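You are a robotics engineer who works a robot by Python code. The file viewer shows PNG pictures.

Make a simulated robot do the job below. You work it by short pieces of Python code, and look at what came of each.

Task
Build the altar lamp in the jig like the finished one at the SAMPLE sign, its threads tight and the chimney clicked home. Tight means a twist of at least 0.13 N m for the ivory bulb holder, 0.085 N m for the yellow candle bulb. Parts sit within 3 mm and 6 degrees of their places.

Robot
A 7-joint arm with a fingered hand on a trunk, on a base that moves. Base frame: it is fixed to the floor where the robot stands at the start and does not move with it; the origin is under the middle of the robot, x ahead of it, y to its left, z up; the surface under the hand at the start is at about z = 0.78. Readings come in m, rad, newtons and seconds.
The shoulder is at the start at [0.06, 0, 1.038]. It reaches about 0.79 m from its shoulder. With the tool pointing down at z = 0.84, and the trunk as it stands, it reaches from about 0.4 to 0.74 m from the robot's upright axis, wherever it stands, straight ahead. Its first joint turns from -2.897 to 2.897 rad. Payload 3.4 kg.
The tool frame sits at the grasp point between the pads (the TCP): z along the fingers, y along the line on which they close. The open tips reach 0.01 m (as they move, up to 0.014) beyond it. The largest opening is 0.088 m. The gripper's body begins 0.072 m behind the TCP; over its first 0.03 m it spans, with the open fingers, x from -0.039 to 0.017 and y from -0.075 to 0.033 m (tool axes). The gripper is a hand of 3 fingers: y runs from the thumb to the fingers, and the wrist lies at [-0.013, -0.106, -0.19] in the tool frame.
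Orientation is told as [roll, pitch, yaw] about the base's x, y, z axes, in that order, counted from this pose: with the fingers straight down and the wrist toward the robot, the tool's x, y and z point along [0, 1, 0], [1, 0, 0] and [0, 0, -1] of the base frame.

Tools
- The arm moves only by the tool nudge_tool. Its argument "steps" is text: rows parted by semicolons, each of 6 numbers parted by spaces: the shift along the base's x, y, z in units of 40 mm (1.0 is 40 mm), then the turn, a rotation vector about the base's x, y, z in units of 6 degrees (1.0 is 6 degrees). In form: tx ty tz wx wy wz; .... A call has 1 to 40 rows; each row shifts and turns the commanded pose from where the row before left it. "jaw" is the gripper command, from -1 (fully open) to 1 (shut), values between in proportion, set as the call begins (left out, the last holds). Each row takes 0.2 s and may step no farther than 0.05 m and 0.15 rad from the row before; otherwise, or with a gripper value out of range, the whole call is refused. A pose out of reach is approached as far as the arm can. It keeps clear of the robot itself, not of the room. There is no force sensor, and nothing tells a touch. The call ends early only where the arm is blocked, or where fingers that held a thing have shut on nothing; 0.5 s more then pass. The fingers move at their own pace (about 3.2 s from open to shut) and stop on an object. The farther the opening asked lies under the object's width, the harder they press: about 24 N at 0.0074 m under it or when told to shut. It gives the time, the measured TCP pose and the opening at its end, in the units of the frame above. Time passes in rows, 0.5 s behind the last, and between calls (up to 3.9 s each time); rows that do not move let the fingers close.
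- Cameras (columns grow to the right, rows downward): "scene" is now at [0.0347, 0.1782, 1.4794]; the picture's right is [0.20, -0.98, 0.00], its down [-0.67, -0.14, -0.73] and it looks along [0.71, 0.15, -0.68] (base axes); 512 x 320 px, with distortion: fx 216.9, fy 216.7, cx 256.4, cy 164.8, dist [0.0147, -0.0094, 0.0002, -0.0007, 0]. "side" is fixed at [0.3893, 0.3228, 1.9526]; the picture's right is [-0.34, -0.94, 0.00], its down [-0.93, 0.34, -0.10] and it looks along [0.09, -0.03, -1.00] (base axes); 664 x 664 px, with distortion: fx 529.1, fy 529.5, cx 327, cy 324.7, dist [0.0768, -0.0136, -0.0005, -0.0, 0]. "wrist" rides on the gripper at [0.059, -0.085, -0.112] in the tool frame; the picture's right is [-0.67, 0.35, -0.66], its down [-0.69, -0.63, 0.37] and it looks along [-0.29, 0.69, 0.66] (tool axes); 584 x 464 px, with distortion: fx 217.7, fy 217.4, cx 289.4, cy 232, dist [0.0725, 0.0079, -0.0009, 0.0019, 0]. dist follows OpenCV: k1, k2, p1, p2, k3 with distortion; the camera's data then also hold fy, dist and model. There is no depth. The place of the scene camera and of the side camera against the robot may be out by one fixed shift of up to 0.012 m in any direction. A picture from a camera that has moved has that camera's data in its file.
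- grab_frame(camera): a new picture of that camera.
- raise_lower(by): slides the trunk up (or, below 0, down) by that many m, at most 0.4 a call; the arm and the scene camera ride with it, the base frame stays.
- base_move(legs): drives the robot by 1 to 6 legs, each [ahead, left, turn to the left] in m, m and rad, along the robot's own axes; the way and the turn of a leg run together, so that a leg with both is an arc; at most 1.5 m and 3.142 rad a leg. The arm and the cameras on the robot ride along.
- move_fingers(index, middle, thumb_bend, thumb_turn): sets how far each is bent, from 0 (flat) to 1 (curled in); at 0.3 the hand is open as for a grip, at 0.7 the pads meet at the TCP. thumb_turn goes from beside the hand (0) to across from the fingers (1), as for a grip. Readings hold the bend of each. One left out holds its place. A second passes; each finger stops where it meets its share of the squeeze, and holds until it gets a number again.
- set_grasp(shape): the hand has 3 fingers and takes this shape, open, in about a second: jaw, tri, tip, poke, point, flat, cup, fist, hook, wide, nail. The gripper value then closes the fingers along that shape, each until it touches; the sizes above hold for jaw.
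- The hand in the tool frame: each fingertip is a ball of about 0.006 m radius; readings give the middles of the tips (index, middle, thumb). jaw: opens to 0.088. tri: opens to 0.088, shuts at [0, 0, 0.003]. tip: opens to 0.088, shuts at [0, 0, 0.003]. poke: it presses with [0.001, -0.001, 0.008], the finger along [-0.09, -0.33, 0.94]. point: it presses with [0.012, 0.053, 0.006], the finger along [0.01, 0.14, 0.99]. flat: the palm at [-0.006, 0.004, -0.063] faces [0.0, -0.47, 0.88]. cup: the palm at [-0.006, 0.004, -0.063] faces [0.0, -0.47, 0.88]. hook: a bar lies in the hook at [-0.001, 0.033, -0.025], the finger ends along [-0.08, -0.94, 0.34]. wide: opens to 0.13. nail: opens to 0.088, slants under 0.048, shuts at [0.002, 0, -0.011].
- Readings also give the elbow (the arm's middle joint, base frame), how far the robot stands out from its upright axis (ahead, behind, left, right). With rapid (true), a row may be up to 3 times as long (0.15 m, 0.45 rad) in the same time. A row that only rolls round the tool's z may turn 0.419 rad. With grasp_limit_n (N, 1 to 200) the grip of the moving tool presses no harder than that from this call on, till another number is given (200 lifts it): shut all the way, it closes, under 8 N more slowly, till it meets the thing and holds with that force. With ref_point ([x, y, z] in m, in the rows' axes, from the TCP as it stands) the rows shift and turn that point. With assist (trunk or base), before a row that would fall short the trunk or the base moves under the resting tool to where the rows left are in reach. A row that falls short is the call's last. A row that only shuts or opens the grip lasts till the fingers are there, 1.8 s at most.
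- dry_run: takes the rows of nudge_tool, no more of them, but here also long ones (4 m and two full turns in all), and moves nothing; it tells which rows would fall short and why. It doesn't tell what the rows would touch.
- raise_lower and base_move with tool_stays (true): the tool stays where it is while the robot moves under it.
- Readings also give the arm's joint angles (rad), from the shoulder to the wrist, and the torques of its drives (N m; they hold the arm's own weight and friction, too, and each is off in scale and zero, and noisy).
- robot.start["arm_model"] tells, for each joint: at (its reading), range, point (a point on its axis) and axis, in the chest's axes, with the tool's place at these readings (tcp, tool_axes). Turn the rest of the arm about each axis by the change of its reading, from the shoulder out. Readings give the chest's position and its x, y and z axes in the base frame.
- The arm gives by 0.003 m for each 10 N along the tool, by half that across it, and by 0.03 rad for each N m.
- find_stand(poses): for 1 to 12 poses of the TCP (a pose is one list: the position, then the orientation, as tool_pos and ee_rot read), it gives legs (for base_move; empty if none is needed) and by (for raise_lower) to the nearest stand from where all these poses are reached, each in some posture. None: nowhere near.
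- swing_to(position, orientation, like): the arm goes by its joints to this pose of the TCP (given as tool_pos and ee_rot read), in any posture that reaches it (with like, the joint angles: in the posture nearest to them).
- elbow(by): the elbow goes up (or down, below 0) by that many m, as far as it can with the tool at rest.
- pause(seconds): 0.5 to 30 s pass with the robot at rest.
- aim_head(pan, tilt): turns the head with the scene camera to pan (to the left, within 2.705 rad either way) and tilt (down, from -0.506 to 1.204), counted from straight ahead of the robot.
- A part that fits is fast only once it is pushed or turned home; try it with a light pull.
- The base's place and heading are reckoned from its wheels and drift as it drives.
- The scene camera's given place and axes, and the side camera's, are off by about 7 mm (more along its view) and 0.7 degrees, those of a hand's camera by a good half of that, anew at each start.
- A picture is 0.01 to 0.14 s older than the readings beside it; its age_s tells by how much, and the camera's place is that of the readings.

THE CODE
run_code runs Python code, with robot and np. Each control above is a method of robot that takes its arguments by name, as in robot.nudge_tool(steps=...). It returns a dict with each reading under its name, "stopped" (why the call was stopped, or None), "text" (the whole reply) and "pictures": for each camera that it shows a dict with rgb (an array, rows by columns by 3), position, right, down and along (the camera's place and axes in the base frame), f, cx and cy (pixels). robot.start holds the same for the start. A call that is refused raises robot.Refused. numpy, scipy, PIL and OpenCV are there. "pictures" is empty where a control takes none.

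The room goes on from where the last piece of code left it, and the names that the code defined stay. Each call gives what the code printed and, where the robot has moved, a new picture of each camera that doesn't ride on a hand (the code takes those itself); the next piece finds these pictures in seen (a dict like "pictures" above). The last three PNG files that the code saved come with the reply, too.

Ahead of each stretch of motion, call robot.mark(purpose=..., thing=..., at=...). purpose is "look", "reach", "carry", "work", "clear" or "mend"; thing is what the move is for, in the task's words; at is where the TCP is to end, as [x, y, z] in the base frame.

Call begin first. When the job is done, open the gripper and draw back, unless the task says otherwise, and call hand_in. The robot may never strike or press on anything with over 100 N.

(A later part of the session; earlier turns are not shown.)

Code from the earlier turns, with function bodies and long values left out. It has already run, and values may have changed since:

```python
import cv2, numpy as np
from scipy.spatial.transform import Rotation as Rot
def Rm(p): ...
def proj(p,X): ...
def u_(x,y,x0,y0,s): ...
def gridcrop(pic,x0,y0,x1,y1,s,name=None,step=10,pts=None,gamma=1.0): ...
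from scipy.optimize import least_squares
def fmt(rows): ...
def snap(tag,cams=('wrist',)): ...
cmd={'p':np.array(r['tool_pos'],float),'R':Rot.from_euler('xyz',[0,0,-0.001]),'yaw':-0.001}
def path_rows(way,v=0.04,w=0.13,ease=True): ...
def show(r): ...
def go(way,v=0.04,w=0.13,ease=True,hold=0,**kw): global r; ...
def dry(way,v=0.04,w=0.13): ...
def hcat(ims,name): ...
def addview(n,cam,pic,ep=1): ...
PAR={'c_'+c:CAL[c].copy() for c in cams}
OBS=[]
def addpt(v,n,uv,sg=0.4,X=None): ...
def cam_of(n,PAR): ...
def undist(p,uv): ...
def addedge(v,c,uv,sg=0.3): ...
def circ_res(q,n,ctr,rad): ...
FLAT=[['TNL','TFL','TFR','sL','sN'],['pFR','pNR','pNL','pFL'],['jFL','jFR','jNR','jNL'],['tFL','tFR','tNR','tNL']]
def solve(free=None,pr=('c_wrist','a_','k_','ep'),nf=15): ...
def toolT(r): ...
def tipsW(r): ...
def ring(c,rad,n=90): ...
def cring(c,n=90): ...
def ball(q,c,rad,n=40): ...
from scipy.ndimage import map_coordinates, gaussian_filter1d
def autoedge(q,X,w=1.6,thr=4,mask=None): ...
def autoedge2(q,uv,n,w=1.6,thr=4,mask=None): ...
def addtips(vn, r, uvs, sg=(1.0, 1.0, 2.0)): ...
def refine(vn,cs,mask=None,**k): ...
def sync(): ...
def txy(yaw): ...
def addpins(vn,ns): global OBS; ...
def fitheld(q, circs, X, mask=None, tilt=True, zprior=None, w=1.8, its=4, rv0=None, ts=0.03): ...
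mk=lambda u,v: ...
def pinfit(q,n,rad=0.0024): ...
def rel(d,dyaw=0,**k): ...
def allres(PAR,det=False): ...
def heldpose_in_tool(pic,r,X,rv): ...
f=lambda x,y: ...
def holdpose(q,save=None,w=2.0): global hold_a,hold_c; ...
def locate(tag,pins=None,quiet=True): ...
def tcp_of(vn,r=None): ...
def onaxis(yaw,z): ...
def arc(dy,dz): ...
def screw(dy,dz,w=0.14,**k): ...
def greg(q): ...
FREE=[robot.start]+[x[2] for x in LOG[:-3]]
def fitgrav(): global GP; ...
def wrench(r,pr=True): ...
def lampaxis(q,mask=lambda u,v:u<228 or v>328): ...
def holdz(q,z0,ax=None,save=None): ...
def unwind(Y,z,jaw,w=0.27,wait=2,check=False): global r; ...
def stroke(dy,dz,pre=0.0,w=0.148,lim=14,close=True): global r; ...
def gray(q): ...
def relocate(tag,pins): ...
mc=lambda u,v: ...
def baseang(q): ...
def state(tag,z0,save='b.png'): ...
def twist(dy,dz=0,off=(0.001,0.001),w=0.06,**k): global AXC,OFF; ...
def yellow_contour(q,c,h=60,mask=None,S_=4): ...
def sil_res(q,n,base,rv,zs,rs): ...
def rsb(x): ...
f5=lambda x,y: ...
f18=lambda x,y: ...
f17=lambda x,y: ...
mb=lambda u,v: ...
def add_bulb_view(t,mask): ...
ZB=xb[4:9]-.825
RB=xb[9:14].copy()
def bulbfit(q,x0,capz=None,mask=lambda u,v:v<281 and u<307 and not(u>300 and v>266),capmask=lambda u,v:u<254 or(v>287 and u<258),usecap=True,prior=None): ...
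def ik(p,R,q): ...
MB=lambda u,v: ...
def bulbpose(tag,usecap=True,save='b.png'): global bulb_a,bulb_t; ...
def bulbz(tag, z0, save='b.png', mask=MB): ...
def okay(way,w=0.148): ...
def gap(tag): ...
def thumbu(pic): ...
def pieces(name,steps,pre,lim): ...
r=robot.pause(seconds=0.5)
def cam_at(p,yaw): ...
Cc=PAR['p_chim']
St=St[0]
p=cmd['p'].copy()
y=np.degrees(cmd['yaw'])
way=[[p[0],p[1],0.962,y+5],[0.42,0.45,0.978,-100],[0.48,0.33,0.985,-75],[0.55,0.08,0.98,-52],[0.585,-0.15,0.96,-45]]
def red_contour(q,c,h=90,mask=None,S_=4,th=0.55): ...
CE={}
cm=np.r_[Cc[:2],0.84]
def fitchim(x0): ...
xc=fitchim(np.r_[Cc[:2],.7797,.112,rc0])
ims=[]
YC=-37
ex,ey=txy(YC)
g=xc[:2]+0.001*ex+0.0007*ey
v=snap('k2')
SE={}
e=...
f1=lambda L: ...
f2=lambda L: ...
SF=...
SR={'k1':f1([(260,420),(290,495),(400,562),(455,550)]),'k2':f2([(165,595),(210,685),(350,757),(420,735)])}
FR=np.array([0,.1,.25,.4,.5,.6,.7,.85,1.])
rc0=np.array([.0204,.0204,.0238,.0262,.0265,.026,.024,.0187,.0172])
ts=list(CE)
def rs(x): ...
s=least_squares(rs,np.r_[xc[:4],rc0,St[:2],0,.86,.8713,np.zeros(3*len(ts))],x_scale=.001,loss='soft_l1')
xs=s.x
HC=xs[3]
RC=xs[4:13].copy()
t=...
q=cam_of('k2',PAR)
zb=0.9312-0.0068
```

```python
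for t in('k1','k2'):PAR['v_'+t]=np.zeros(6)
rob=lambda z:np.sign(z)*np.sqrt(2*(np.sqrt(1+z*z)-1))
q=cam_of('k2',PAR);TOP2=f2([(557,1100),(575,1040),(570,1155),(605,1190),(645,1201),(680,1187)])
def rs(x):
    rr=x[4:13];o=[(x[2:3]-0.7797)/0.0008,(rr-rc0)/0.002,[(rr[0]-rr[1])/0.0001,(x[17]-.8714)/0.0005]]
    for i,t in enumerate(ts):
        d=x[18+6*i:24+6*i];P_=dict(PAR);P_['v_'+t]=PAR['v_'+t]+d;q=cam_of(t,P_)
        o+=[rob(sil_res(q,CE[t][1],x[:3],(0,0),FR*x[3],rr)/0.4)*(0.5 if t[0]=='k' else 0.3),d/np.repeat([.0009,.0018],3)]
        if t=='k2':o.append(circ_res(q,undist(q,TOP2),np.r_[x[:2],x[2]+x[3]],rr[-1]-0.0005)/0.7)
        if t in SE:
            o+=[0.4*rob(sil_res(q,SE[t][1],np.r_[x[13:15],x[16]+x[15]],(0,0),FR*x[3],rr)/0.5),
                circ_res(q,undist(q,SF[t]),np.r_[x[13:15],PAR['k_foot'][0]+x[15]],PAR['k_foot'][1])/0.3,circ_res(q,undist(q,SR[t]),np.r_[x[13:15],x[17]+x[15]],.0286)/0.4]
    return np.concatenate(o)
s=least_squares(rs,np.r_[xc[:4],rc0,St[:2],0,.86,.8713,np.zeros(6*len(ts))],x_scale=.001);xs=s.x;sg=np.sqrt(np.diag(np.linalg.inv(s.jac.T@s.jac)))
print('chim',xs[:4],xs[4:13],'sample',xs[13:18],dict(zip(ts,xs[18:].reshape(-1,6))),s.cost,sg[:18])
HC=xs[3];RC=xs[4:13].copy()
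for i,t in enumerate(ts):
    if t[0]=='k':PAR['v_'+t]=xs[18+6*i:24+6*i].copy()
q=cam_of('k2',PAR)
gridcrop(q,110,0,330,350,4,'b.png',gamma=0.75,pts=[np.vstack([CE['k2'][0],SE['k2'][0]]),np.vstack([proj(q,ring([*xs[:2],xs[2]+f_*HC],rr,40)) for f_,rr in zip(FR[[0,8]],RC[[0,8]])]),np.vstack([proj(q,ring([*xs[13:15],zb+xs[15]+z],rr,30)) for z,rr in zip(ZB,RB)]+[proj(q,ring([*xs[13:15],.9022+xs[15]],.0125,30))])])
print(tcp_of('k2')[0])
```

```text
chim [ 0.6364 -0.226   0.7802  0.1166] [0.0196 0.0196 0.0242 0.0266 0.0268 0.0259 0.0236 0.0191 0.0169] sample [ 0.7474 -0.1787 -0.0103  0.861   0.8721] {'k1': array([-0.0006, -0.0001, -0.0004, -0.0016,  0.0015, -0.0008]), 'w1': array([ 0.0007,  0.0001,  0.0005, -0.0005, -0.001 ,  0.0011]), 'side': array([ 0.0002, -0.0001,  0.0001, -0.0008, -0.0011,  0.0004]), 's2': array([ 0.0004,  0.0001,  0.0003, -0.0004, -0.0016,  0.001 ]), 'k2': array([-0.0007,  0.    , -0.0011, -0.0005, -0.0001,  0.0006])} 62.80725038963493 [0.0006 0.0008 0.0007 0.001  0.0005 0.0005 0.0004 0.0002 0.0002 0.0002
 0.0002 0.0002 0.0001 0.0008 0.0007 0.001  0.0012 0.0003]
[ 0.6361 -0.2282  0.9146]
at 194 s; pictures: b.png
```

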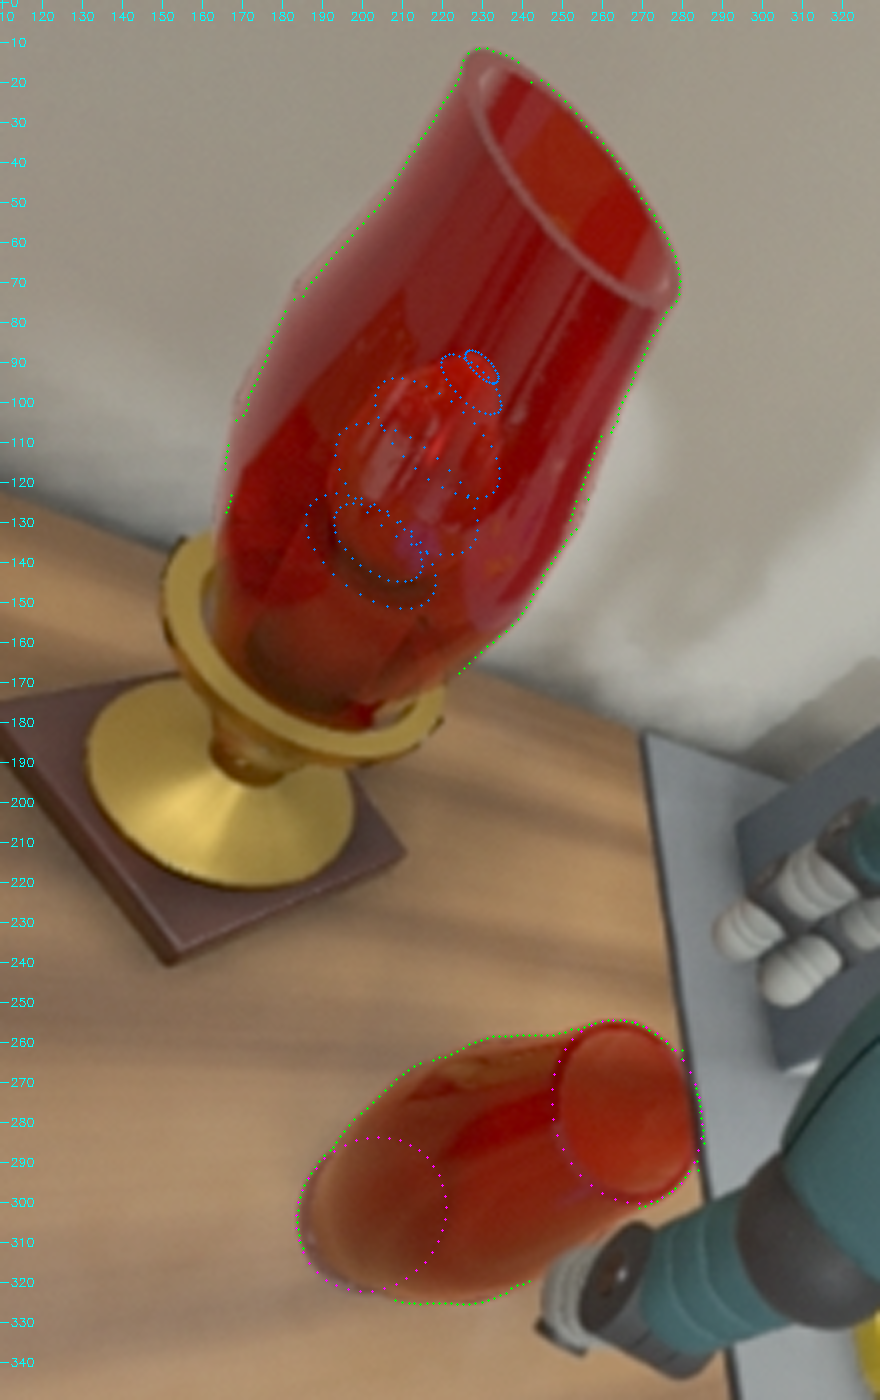

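```python
cmd['p']=tcp_of('k2')[0].copy()
g=xs[:2]+0.001*ex+0.0008*ey
go([[*g,0.903,YC],[*g,0.881,YC]],v=0.011,jaw=-0.25);FREE.append(r)
def chimfit(q,x0,mask,prior=None,th=0.6,extra=None):
    # x: top centre, tilt
    x=np.array(x0,float);R=Rot.from_rotvec([x[3],x[4],0]).as_matrix()
    e=red_contour(q,x[:3]-R[:,2]*0.035,h=95,th=th,mask=mask);n=undist(q,e)
    def rs(x):
        o=[0.5*rob(sil_res(q,n,x[:3],x[3:5],(FR-1)*HC,RC)/0.4),x[3:5]/0.1]
        if prior:o.append(prior(x))
        if extra:o.append(extra(x))
        return np.concatenate(o)
    s=least_squares(rs,x,x_scale=.001);return s.x,np.sqrt(np.diag(np.linalg.inv(s.jac.T@s.jac))),e
def chimrings(q,x):
    R=Rot.from_rotvec([x[3],x[4],0]).as_matrix();return np.vstack([proj(q,ring([0,0,(f_-1)*HC],rr,40)@R.T+x[:3]) for f_,rr in zip(FR[[0,8]],RC[[0,8]])])
v=snap('k3');addview('k3','wrist',v['wrist']);q=cam_of('k3',PAR);pt,Rt=tcp_of('k3')
x,sg,e=chimfit(q,np.r_[xs[:2],xs[2]+HC,0,0],lambda u,v:not(u>248 and v>262),prior=lambda x:np.r_[x[3:5]/0.003,(x[2]-xs[2]-HC)/0.001]);print(x,sg,'in tool',Rt.T@(x[:3]-pt),r['fingertips'])
gridcrop(q,185,215,335,335,7,'b.png',gamma=0.75,pts=[e,chimrings(q,x)])
```

```text
t 196.2 stopped None pos [0.6371, -0.2257, 0.8811] rot [0.003, -0.002, -0.647] open 0.0552 | cmd [ 0.6376 -0.2257  0.881 ] -0.6458
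  q [0.614, 1.03, -0.133, 0.887, 0.208, 0.588, -0.131] tau [0.1, -13.45, -0.58, -4.55, 0.03, -0.51, 0.02] chest [0.0592, 0.1695, 1.0372]
[ 0.6372 -0.226   0.8956 -0.0019 -0.0027] [0.0002 0.0004 0.0004 0.0027 0.0024] in tool [ 0.0005 -0.0014 -0.0148] [[0.005, 0.033, 0.003], [-0.0085, 0.0339, 0.0031], [-0.0001, -0.0345, 0.0026]]
at 196 s; pictures: scene, side, b.png
```

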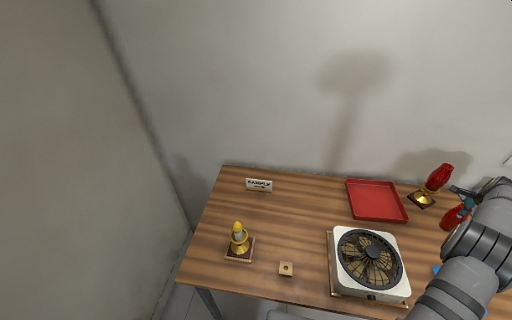

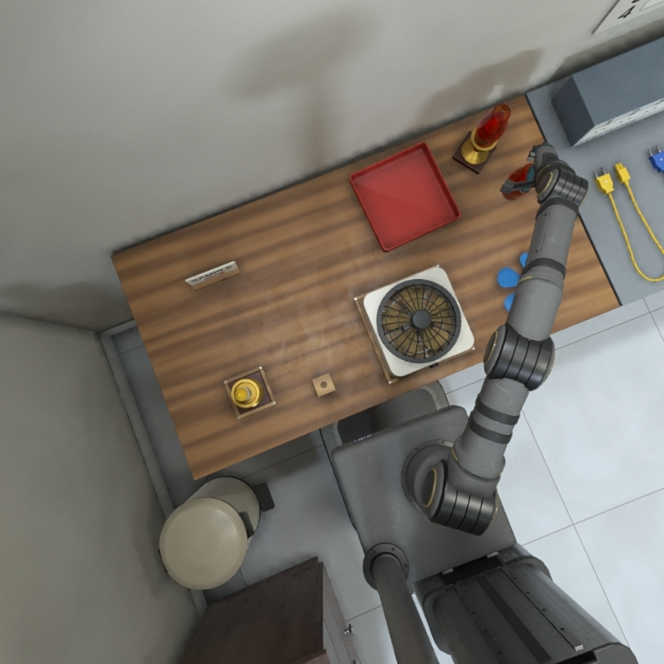

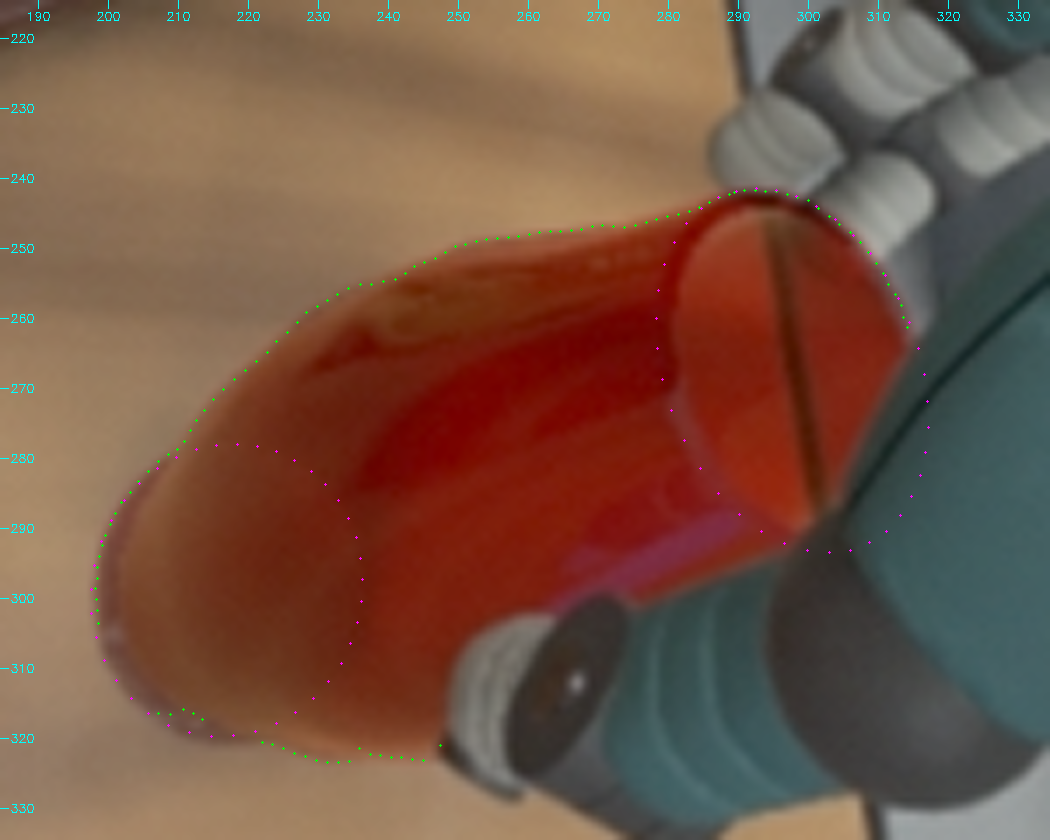

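```python
d=np.r_[0.0014*ex-0.0006*ey,0]
rel(d,jaw=1,grasp_limit_n=14,hold=3);print(r['fingertips']);wrench(r)
v=snap('k4');addview('k4','wrist',v['wrist']);q=cam_of('k4',PAR);pt,Rt=tcp_of('k4')
MC=lambda u,v:not(u>250 and v>260) and not(u<221 and v>313)
x,sg,e=chimfit(q,x,MC,prior=lambda x:np.r_[(x[2]-0.8956)/0.001]);print(x,sg,'in tool',Rt.T@(x[:3]-pt))
gridcrop(q,185,215,335,335,7,'b.png',gamma=0.75,pts=[e,chimrings(q,x)])
p=cmd['p'].copy();CA=np.array([0.4072,0.4771]);YL=0;g=CA+0.001*txy(YL)[0]+0.0007*txy(YL)[1]
way=[[p[0],p[1],0.905,YC],[0.628,-0.218,0.955,YC],[0.60,-0.18,1.01,-35],[0.54,0.05,1.06,-22],[0.46,0.35,1.078,-6],[0.415,0.46,1.076,-1],[*g,1.064,YL]]
dry(way+[[*g,0.95,YL]],v=0.035)
```

```text
t 197.6 stopped None pos [0.6364, -0.2243, 0.8823] rot [0.003, -0.002, -0.647] open 0.0325 | cmd [ 0.638  -0.2242  0.881 ] -0.6458
  q [0.613, 1.025, -0.133, 0.894, 0.208, 0.585, -0.131] tau [0.21, -12.71, -0.62, -4.42, 0.03, -0.48, 0.02] chest [0.0592, 0.1695, 1.0372]
[[0.005, 0.0209, 0.0035], [-0.009, 0.0213, 0.0028], [0.0, -0.0239, 0.0023]]
hand exerts F [ 0.1  0.  -0.4] M [ 0.034 -0.019  0.015] sd Mz 0.092 e7 0.006
[ 0.6347 -0.2237  0.8979 -0.009  -0.0129] [0.0004 0.0008 0.0006 0.0064 0.0046] in tool [-0.0001 -0.0027 -0.015 ]
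every row is in reach
fingertips at the last pose, as now bent (base frame): [[0.427, 0.484, 0.948], [0.428, 0.47, 0.948], [0.383, 0.479, 0.949]]
at 198 s; pictures: scene, side, b.png
```

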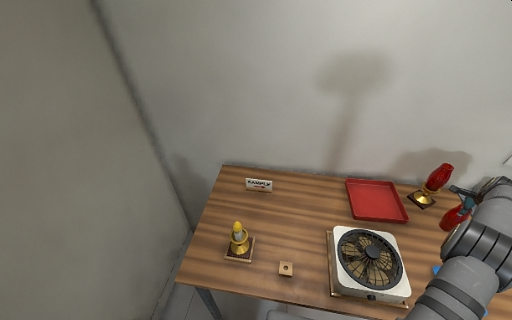

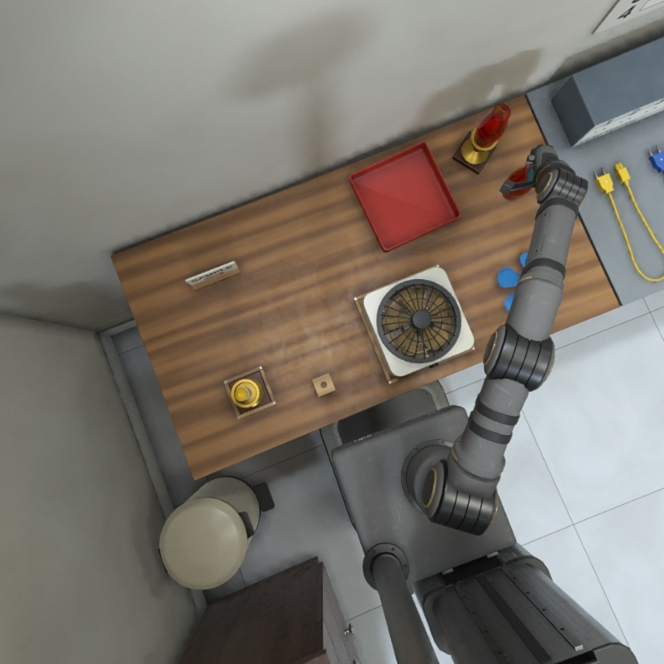

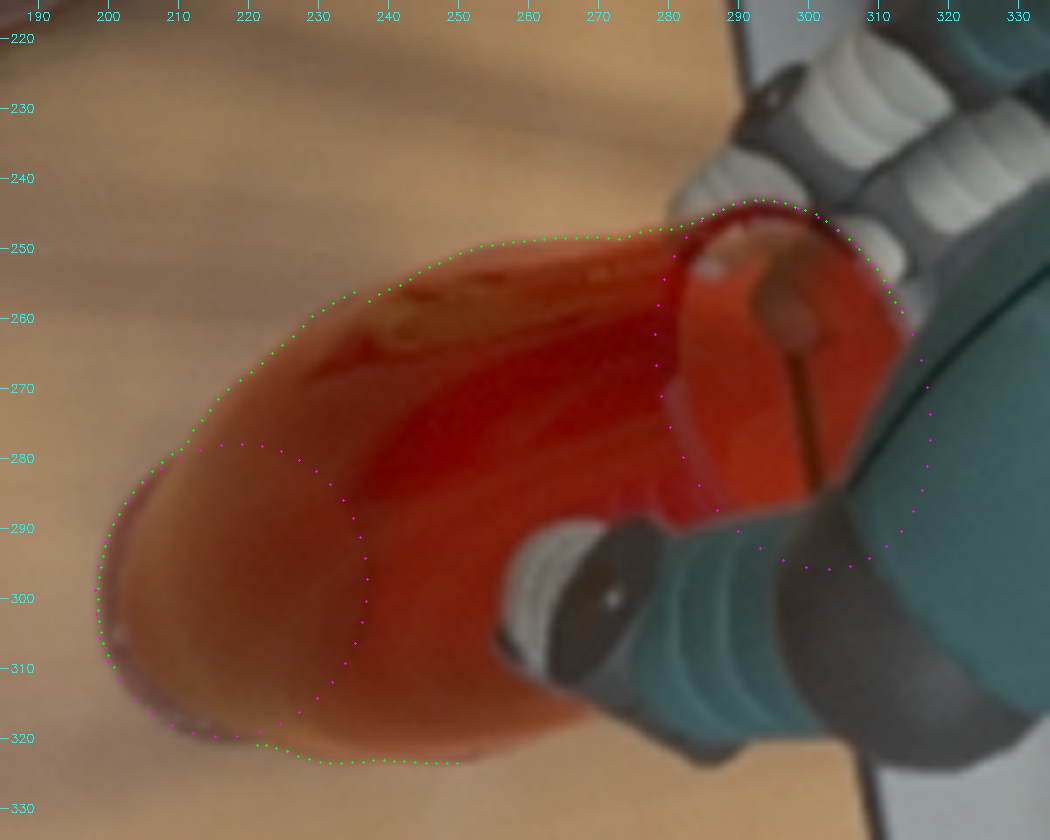

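```python
robot.mark(purpose='carry',thing='red chimney over the bulb into the cup',at=[float(g[0]),float(g[1]),0.965])
go(way[:1],v=0.012)
v=snap('k5');addview('k5','wrist',v['wrist'])
chim_t=np.array([-0.0005,-0.002,-0.0148]);chim_a=np.array([0,0,-1.])
def chimpose(tag,mask=MC,save='b.png',th=0.6,extra=None,pts=[]):
    global chim_t,chim_a
    q=cam_of(tag,PAR);pt,Rt=tcp_of(tag);a=Rt@chim_a
    x,sg,e=chimfit(q,np.r_[pt+Rt@chim_t,-a[1],a[0]],mask,prior=lambda x:np.r_[((Rt.T@(x[:3]-pt))[1]+0.0017)/0.0006],th=th,extra=extra)
    a=Rot.from_rotvec([x[3],x[4],0]).apply([0,0,1]);chim_t=Rt.T@(x[:3]-pt);chim_a=Rt.T@a;bot=x[:3]-HC*a
    print('chimney top',x,'bottom',bot,'in tool',chim_t,'sd',sg)
    gridcrop(q,160,215,335,350,6,save,gamma=0.75,pts=[e,chimrings(q,x)]+pts);return x,bot
x,bot=chimpose('k5',save='a.png')
assert chim_t[2]<-0.012 and r['opening']>0.029 and np.hypot(*x[3:5])<0.08
go(way[1:],v=0.036);print(r['fingertips']);wrench(r)
v=snap('k6');addview('k6','wrist',v['wrist']);q=cam_of('k6',PAR)
x,bot=chimpose('k6',mask=lambda u,v:(v<275 and u<310 and u>215 and not(u>250 and v>260)),pts=[proj(q,[PAR['p_'+n] for n in FLAT[2]])])
```

```text
t 198.7 stopped None pos [0.6335, -0.2235, 0.9063] rot [0.003, -0.002, -0.647] open 0.0316 | cmd [ 0.638  -0.2242  0.905 ] -0.6458
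  q [0.613, 0.981, -0.138, 0.895, 0.204, 0.627, -0.127] tau [0.23, -13.82, -0.66, -4.95, 0.06, -0.46, -0.03] chest [0.0592, 0.1695, 1.0372]
chimney top [ 0.6334 -0.2245  0.9208 -0.011  -0.0086] bottom [ 0.6344 -0.2258  0.8042] in tool [-0.0005 -0.0024 -0.0149] sd [0.0003 0.0005 0.0005 0.0046 0.0036]
t 204.9 stopped None pos [0.4092, 0.4778, 1.0658] rot [-0.003, -0.004, -0.001] open 0.0316 | cmd [0.4079 0.4781 1.064 ] 0.0
  q [-0.152, 0.028, 0.874, 1.798, -0.661, 1.054, 1.279] tau [0.47, -4.91, -0.39, -4.82, -0.34, -0.27, -0.04] chest [0.0575, 0.1698, 1.0376]
[[0.005, 0.0209, 0.0035], [-0.009, 0.0213, 0.0028], [0.0, -0.0239, 0.0023]]
hand exerts F [-0.2 -0.7  1.3] M [0.119 0.141 0.117] sd Mz 0.083 e7 -0.059
chimney top [ 0.4085  0.4756  1.0792  0.0008 -0.016 ] bottom [0.4104 0.4757 0.9626] in tool [-0.0011 -0.0017 -0.0143] sd [0.0006 0.0004 0.0007 0.007  0.0151]
at 205 s; pictures: scene, side, a.png, b.png
```

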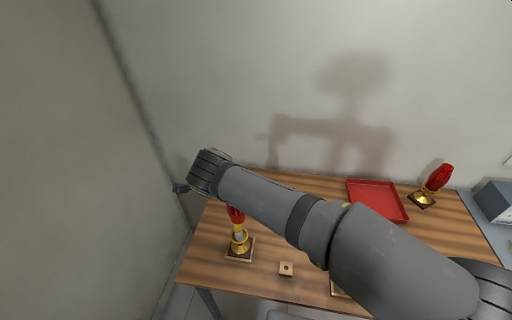

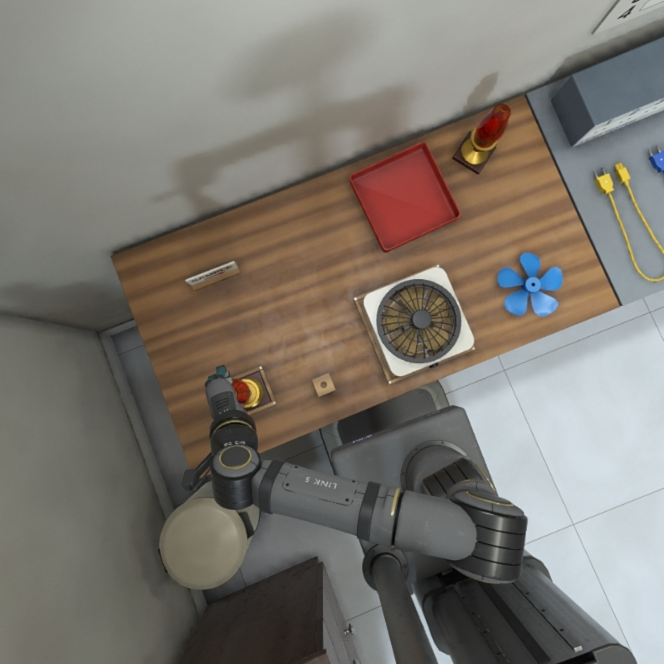

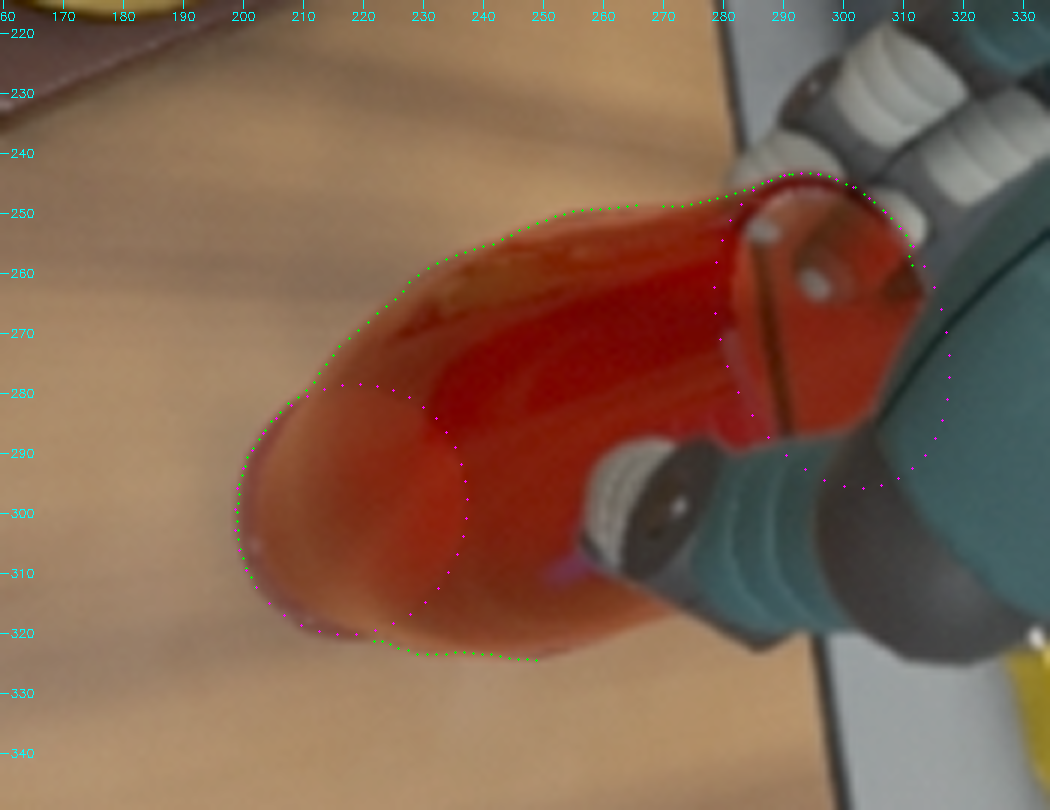

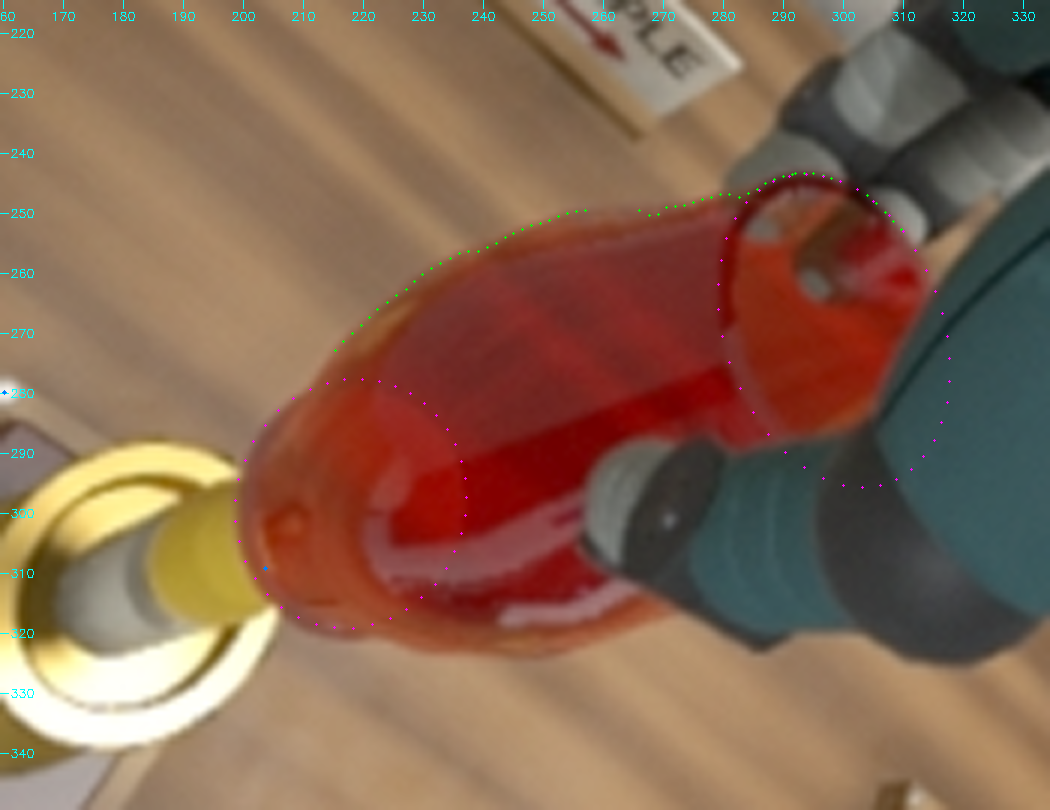

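```python
q=cam_of('k6',PAR);print(proj(q,[PAR['p_'+n] for n in FLAT[2]]))
q=relocate('k6',['jFL','jNL','jNR']);print(PAR['v_k6'],[o[1] for o in OBS if o[0]=='k6'],tcp_of('k6')[0])
def botarc(tag,mask=lambda u,v:u<211 or(v>312 and u<219)):
    q=cam_of(tag,PAR);pt,Rt=tcp_of(tag);a=Rt@chim_a;c=pt+Rt@chim_t-HC*a;R=Rot.from_rotvec([-a[1],a[0],0]).as_matrix()
    e=autoedge(q,ring([0,0,0],RC[0],90)@R.T+c,w=1.8,mask=mask);n=undist(q,e)
    def f(x):
        R=Rot.from_rotvec([x[3],x[4],0]).as_matrix();q2=dict(q);q2['position']=R.T@(q['position']-x[:3]);q2['right'],q2['down'],q2['along']=Rm(q)@R
        return 0.5*rob(circ_res(q2,n,np.array([0,0,-HC]),RC[0])/0.4)
    return f,e
MC2=lambda u,v:u>214 and not(u>250 and 260<v<315) and not(u<224 and v>300) and not(u>268 and v>300)
f_,e_=botarc('k6');x,bot=chimpose('k6',mask=MC2,extra=f_,pts=[e_,proj(q,ring([*CA,.8716],.0228,60))]);print(bot[:2]-CA)
```

```text
[[160.2219 279.8456]
 [203.7524 309.181 ]
 [166.108  364.7069]
 [108.2226 334.143 ]]
[-0.0003  0.0003  0.0006  0.0002  0.0005 -0.0008] ['jFL', 'jNL', 'jNR'] [0.41   0.477  1.0656]
chimney top [ 0.4072  0.4765  1.0809 -0.0057 -0.0146] bottom [0.4089 0.4759 0.9643] in tool [-0.0005 -0.0027 -0.0154] sd [0.0005 0.0003 0.0004 0.0033 0.0039]
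[ 0.0017 -0.0012]
at 205 s; pictures: b.png
```

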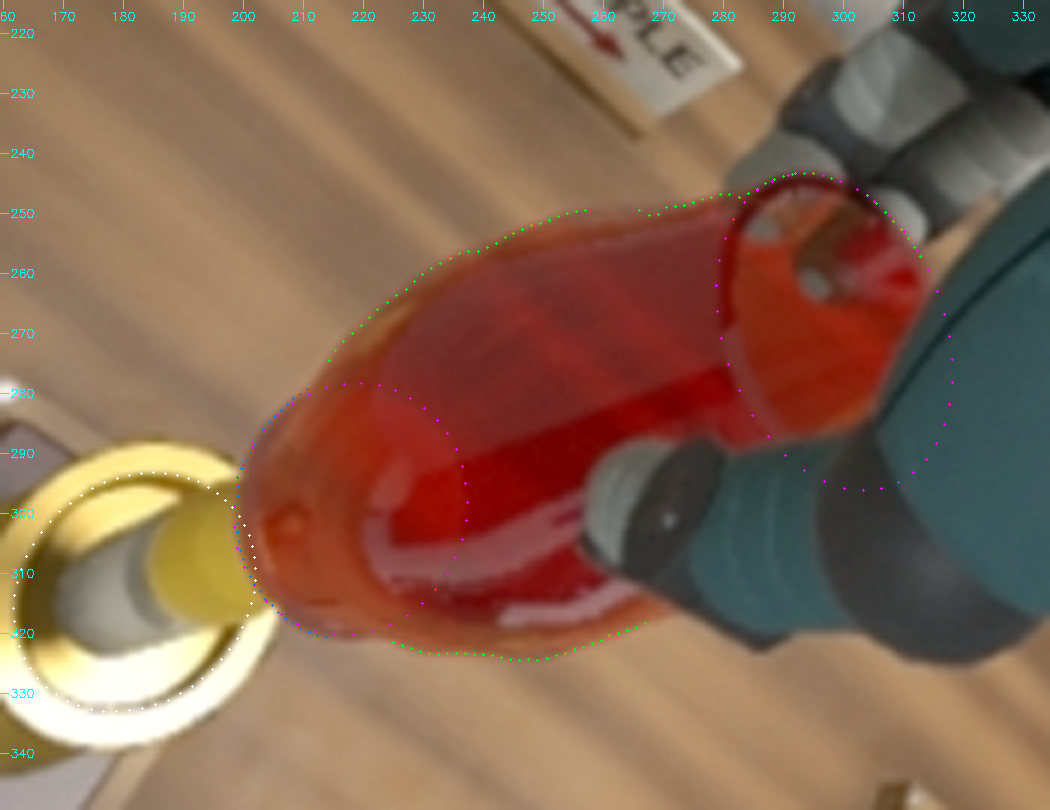

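```python
p=cmd['p'].copy()
go([[*(p+[-0.0013,0.0013,-0.01]),YL],[*(p+[-0.0013,0.0011,-0.0875]),YL]],v=0.011);wrench(r)
def chimstate(tag,**k):
    v=snap(tag);addview(tag,'wrist',v['wrist']);q=relocate(tag,['jFL','jNL','jNR']);print([o[1] for o in OBS if o[0]==tag],'TCP',tcp_of(tag)[0],r['fingertips']);return q
q=chimstate('k7');f_,e_=botarc('k7');x,bot=chimpose('k7',mask=MC2,extra=f_,pts=[e_,proj(q,ring([*CA,.8716],.0228,60))]);print(bot[:2]-CA)
```

```text
t 207.1 stopped None pos [0.4045, 0.4809, 0.9777] rot [-0.003, -0.004, -0.001] open 0.0316 | cmd [0.4066 0.4792 0.9765] 0.0
  q [-0.223, 0.157, 0.855, 1.988, -0.904, 0.911, 1.583] tau [-0.05, -5.7, 0.57, -3.92, -0.43, -0.13, 0.07] chest [0.0576, 0.1698, 1.0376]
hand exerts F [-0.2 -0.1 -0. ] M [ 0.058 -0.052 -0.011] sd Mz 0.082 e7 0.052
['jFL', 'jNL', 'jNR'] TCP [0.4054 0.4788 0.9772] [[0.005, 0.0209, 0.0035], [-0.009, 0.0213, 0.0028], [0.0, -0.0239, 0.0023]]
chimney top [ 0.4029  0.4784  0.9924 -0.0033 -0.0065] bottom [0.4036 0.478  0.8758] in tool [-0.0004 -0.0025 -0.0151] sd [0.0005 0.0003 0.0004 0.0043 0.0051]
[-0.0036  0.0009]
at 207 s; pictures: scene, side, b.png
```

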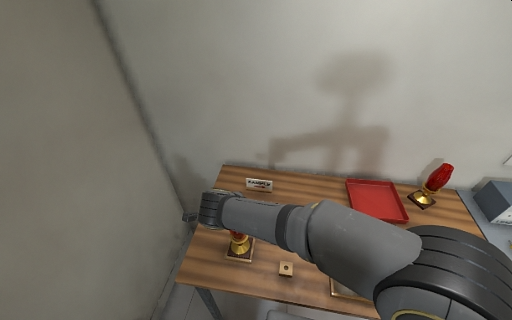

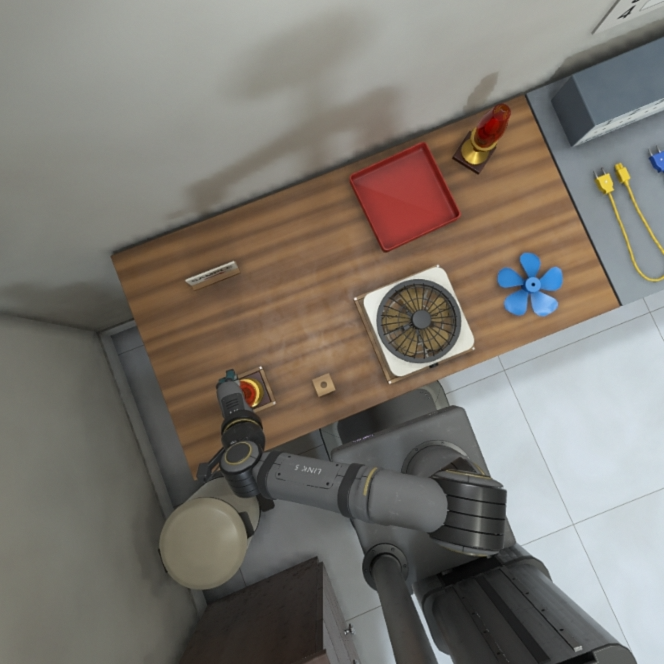

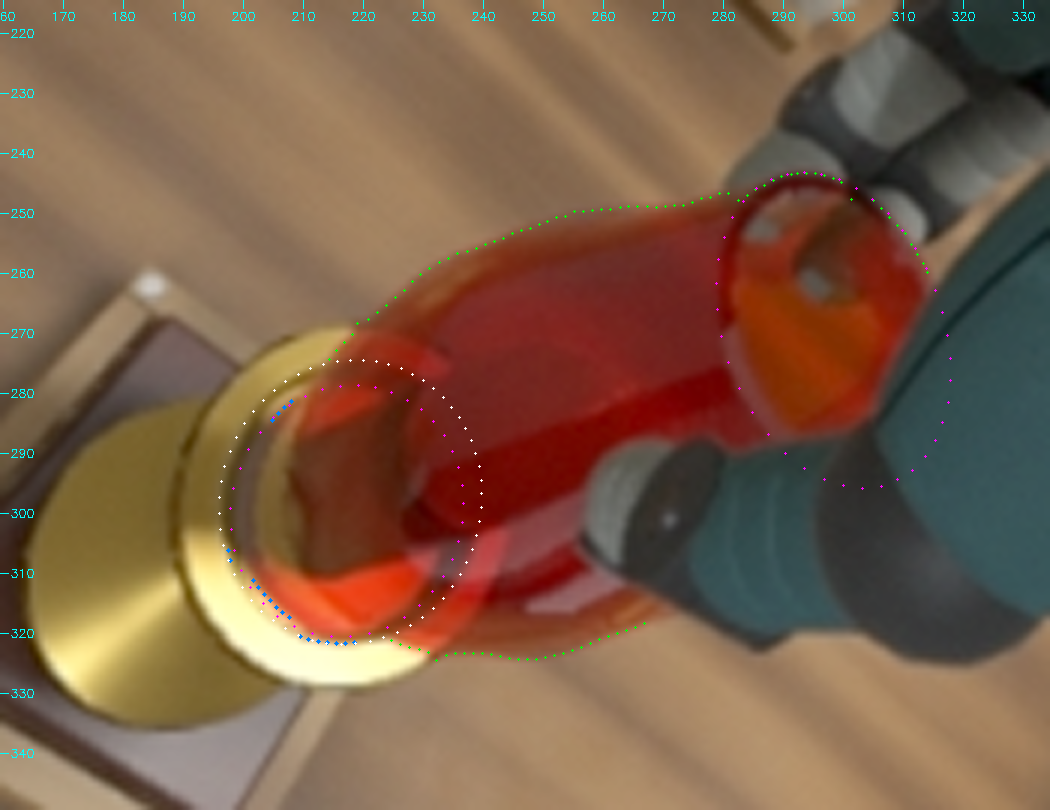

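```python
p=cmd['p'].copy()
go([[*(p+[0.0025,-0.0008,-0.0015]),YL],[*(p+[0.0026,-0.0008,-0.009]),YL]],v=0.0022);wrench(r)
q=chimstate('k8');x,bot=chimpose('k8',mask=MC2,pts=[proj(q,ring([*CA,.8716],.0228,60))]);print(bot[:2]-CA)
```

```text
t 208.5 stopped None pos [0.4071, 0.4785, 0.9676] rot [-0.003, -0.004, -0.001] open 0.0316 | cmd [0.4092 0.4784 0.9675] 0.0
  q [-0.232, 0.176, 0.845, 2.002, -0.939, 0.897, 1.614] tau [-0.22, -5.04, 0.75, -4.24, -0.49, -0.02, 0.03] chest [0.0576, 0.1698, 1.0376]
hand exerts F [0.3 0.4 0. ] M [-0.044 -0.016 -0.026] sd Mz 0.082 e7 0.011
['jFL', 'jNL', 'jNR'] TCP [0.407  0.4778 0.9684] [[0.005, 0.0209, 0.0035], [-0.009, 0.0213, 0.0028], [0.0, -0.0239, 0.0023]]
chimney top [ 0.4046  0.4771  0.9834  0.0096 -0.0037] bottom [0.4051 0.4782 0.8668] in tool [-0.0008 -0.0023 -0.015 ] sd [0.0005 0.0004 0.0004 0.0065 0.0078]
[-0.0021  0.0011]
at 209 s; pictures: scene, side, b.png
```

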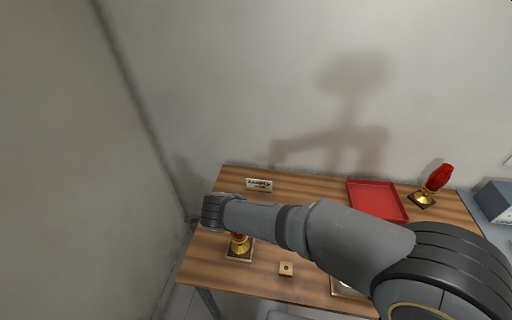

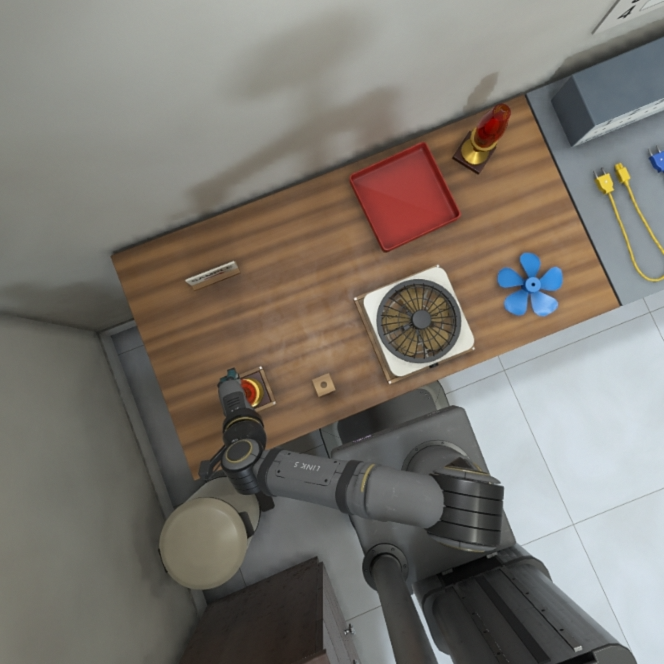

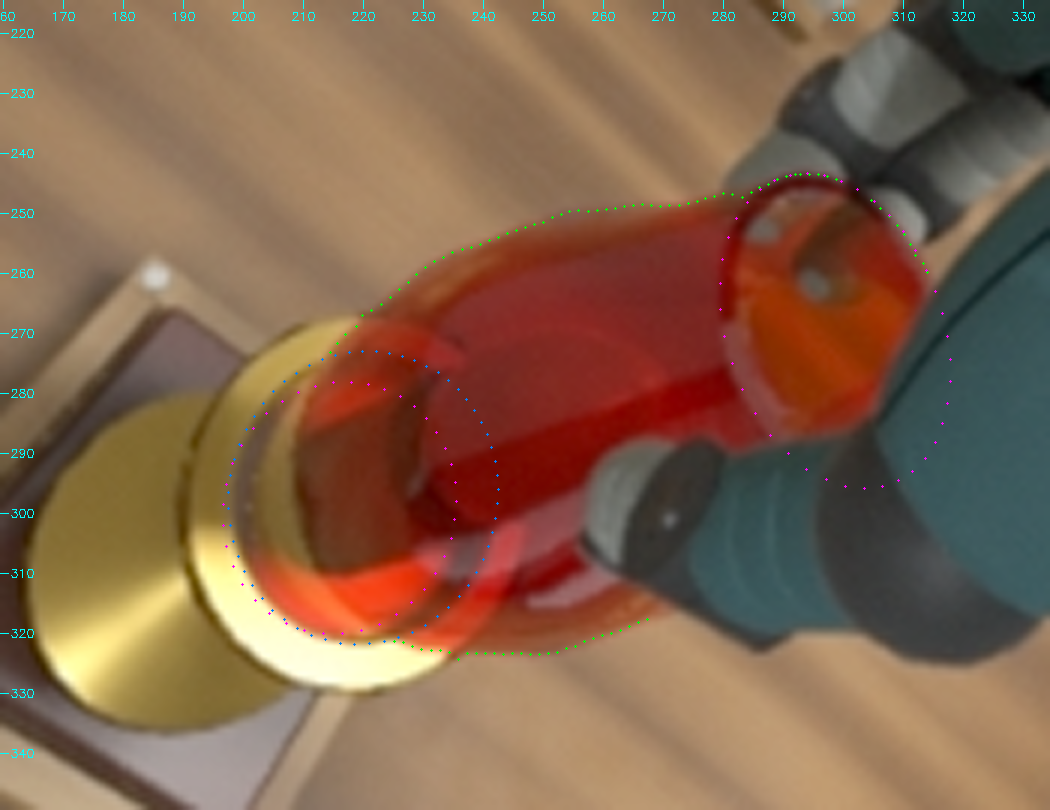

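```python
robot.mark(purpose='work',thing='press the red chimney home in the cup',at=[0.409,0.478,0.96])
p=cmd['p'].copy()
go([[*(p+[0.0018,-0.0002,-0.0008]),YL],[*(p+[0.0018,-0.0002,-0.009]),YL]],v=0.002,jaw=1,grasp_limit_n=22);wrench(r)
q=chimstate('k9');x,bot=chimpose('k9',mask=MC2,pts=[proj(q,ring([*CA,.8716],.0228,60))]);print(bot[:2]-CA)
```

```text
t 210.2 stopped None pos [0.4091, 0.4802, 0.9648] rot [0.001, -0.005, 0.005] open 0.0283 | cmd [0.411  0.4782 0.9585] 0.0
  q [-0.236, 0.192, 0.836, 2.004, -0.958, 0.887, 1.627] tau [1.64, -0.87, -1.7, -0.3, 0.07, 0.58, -0.08] chest [0.0581, 0.1692, 1.0371]
hand exerts F [  3.9  -1.7 -12.3] M [-0.04   0.069 -0.064] sd Mz 0.082 e7 -0.096
['jFL', 'jNL', 'jNR'] TCP [0.409  0.4786 0.9646] [[0.006, 0.0185, 0.0039], [-0.0089, 0.0216, 0.0033], [-0.001, -0.0242, 0.0014]]
chimney top [0.4065 0.4772 0.9801 0.0135 0.0112] bottom [0.4052 0.4788 0.8636] in tool [-0.0014 -0.0025 -0.0156] sd [0.0003 0.     0.0004 0.0037 0.0057]
[-0.002   0.0017]
at 210 s; pictures: scene, side, b.png
```

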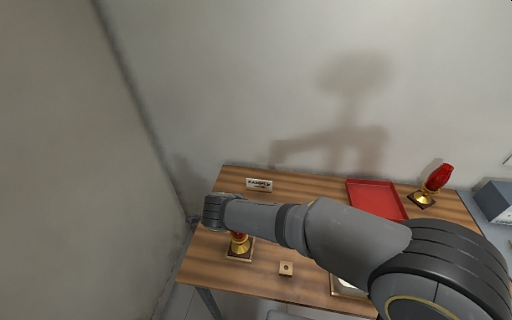

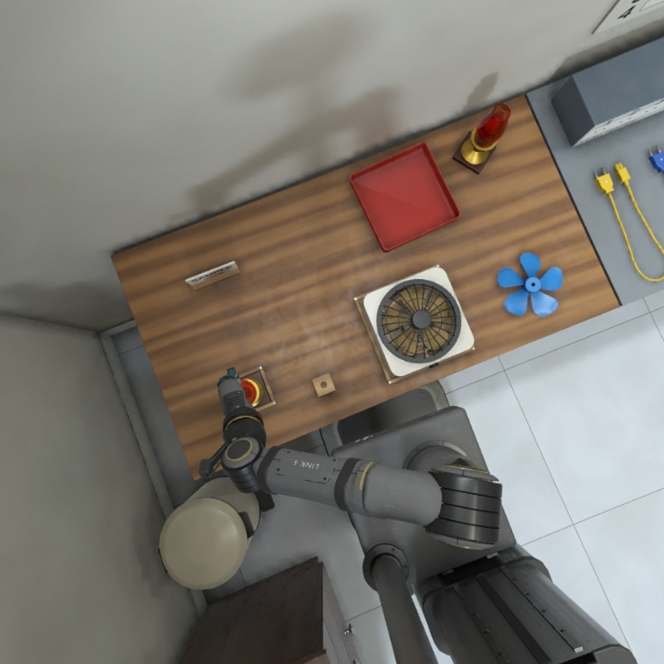

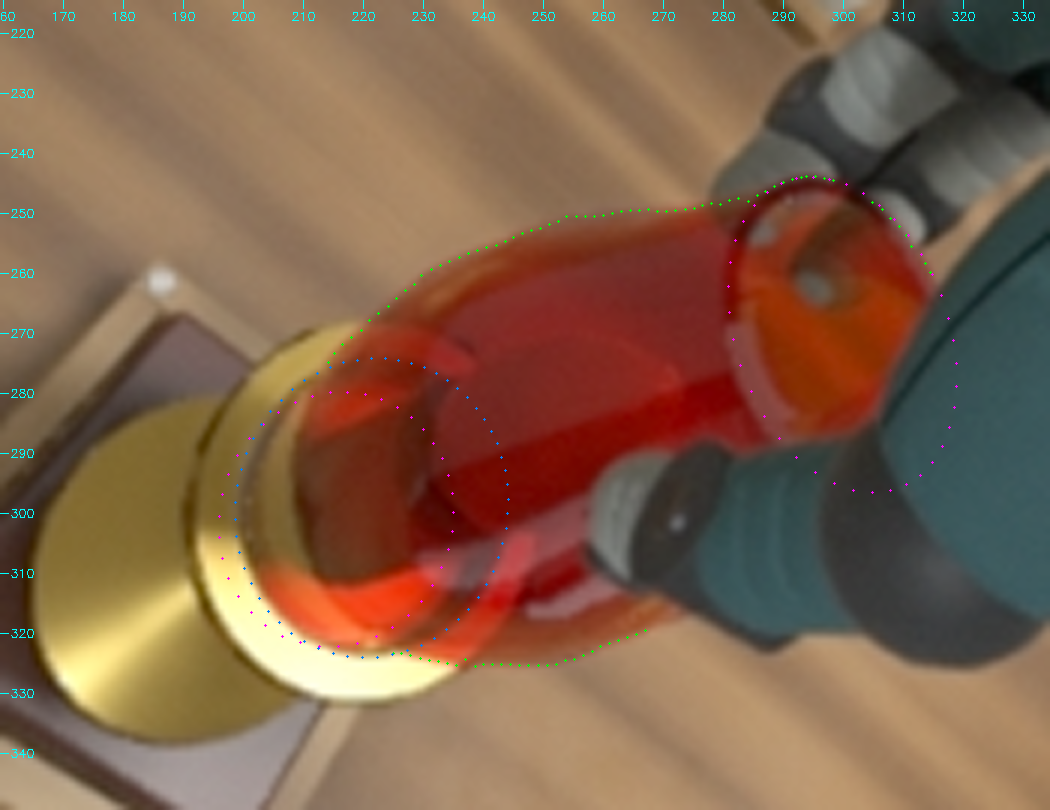

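```python
rel([-0.0004,0.0003,-0.005],v=0.0018);wrench(r)
q=chimstate('k10');x,bot=chimpose('k10',mask=MC2,pts=[proj(q,ring([*CA,.8716],.0228,60))]);print(bot[:2]-CA)
```

```text
t 211.3 stopped None pos [0.4096, 0.4807, 0.9643] rot [0.006, -0.008, 0.004] open 0.0288 | cmd [0.4106 0.4785 0.9535] 0.0
  q [-0.237, 0.197, 0.834, 2.002, -0.965, 0.883, 1.628] tau [2.01, 2.17, -2.61, 2.76, 0.7, 0.91, -0.18] chest [0.0576, 0.1688, 1.0371]
hand exerts F [  4.2  -2.9 -20.6] M [-0.048  0.087 -0.077] sd Mz 0.082 e7 -0.193
['jFL', 'jNL', 'jNR'] TCP [0.4093 0.4787 0.9639] [[0.0048, 0.0189, 0.0035], [-0.0103, 0.0207, 0.003], [-0.001, -0.0242, 0.0014]]
chimney top [0.4066 0.4769 0.9795 0.015  0.013 ] bottom [0.4051 0.4787 0.8629] in tool [-0.0018 -0.0026 -0.0156] sd [0.0005 0.0004 0.0005 0.0064 0.0079]
[-0.0021  0.0016]
at 211 s; pictures: scene, side, b.png
```

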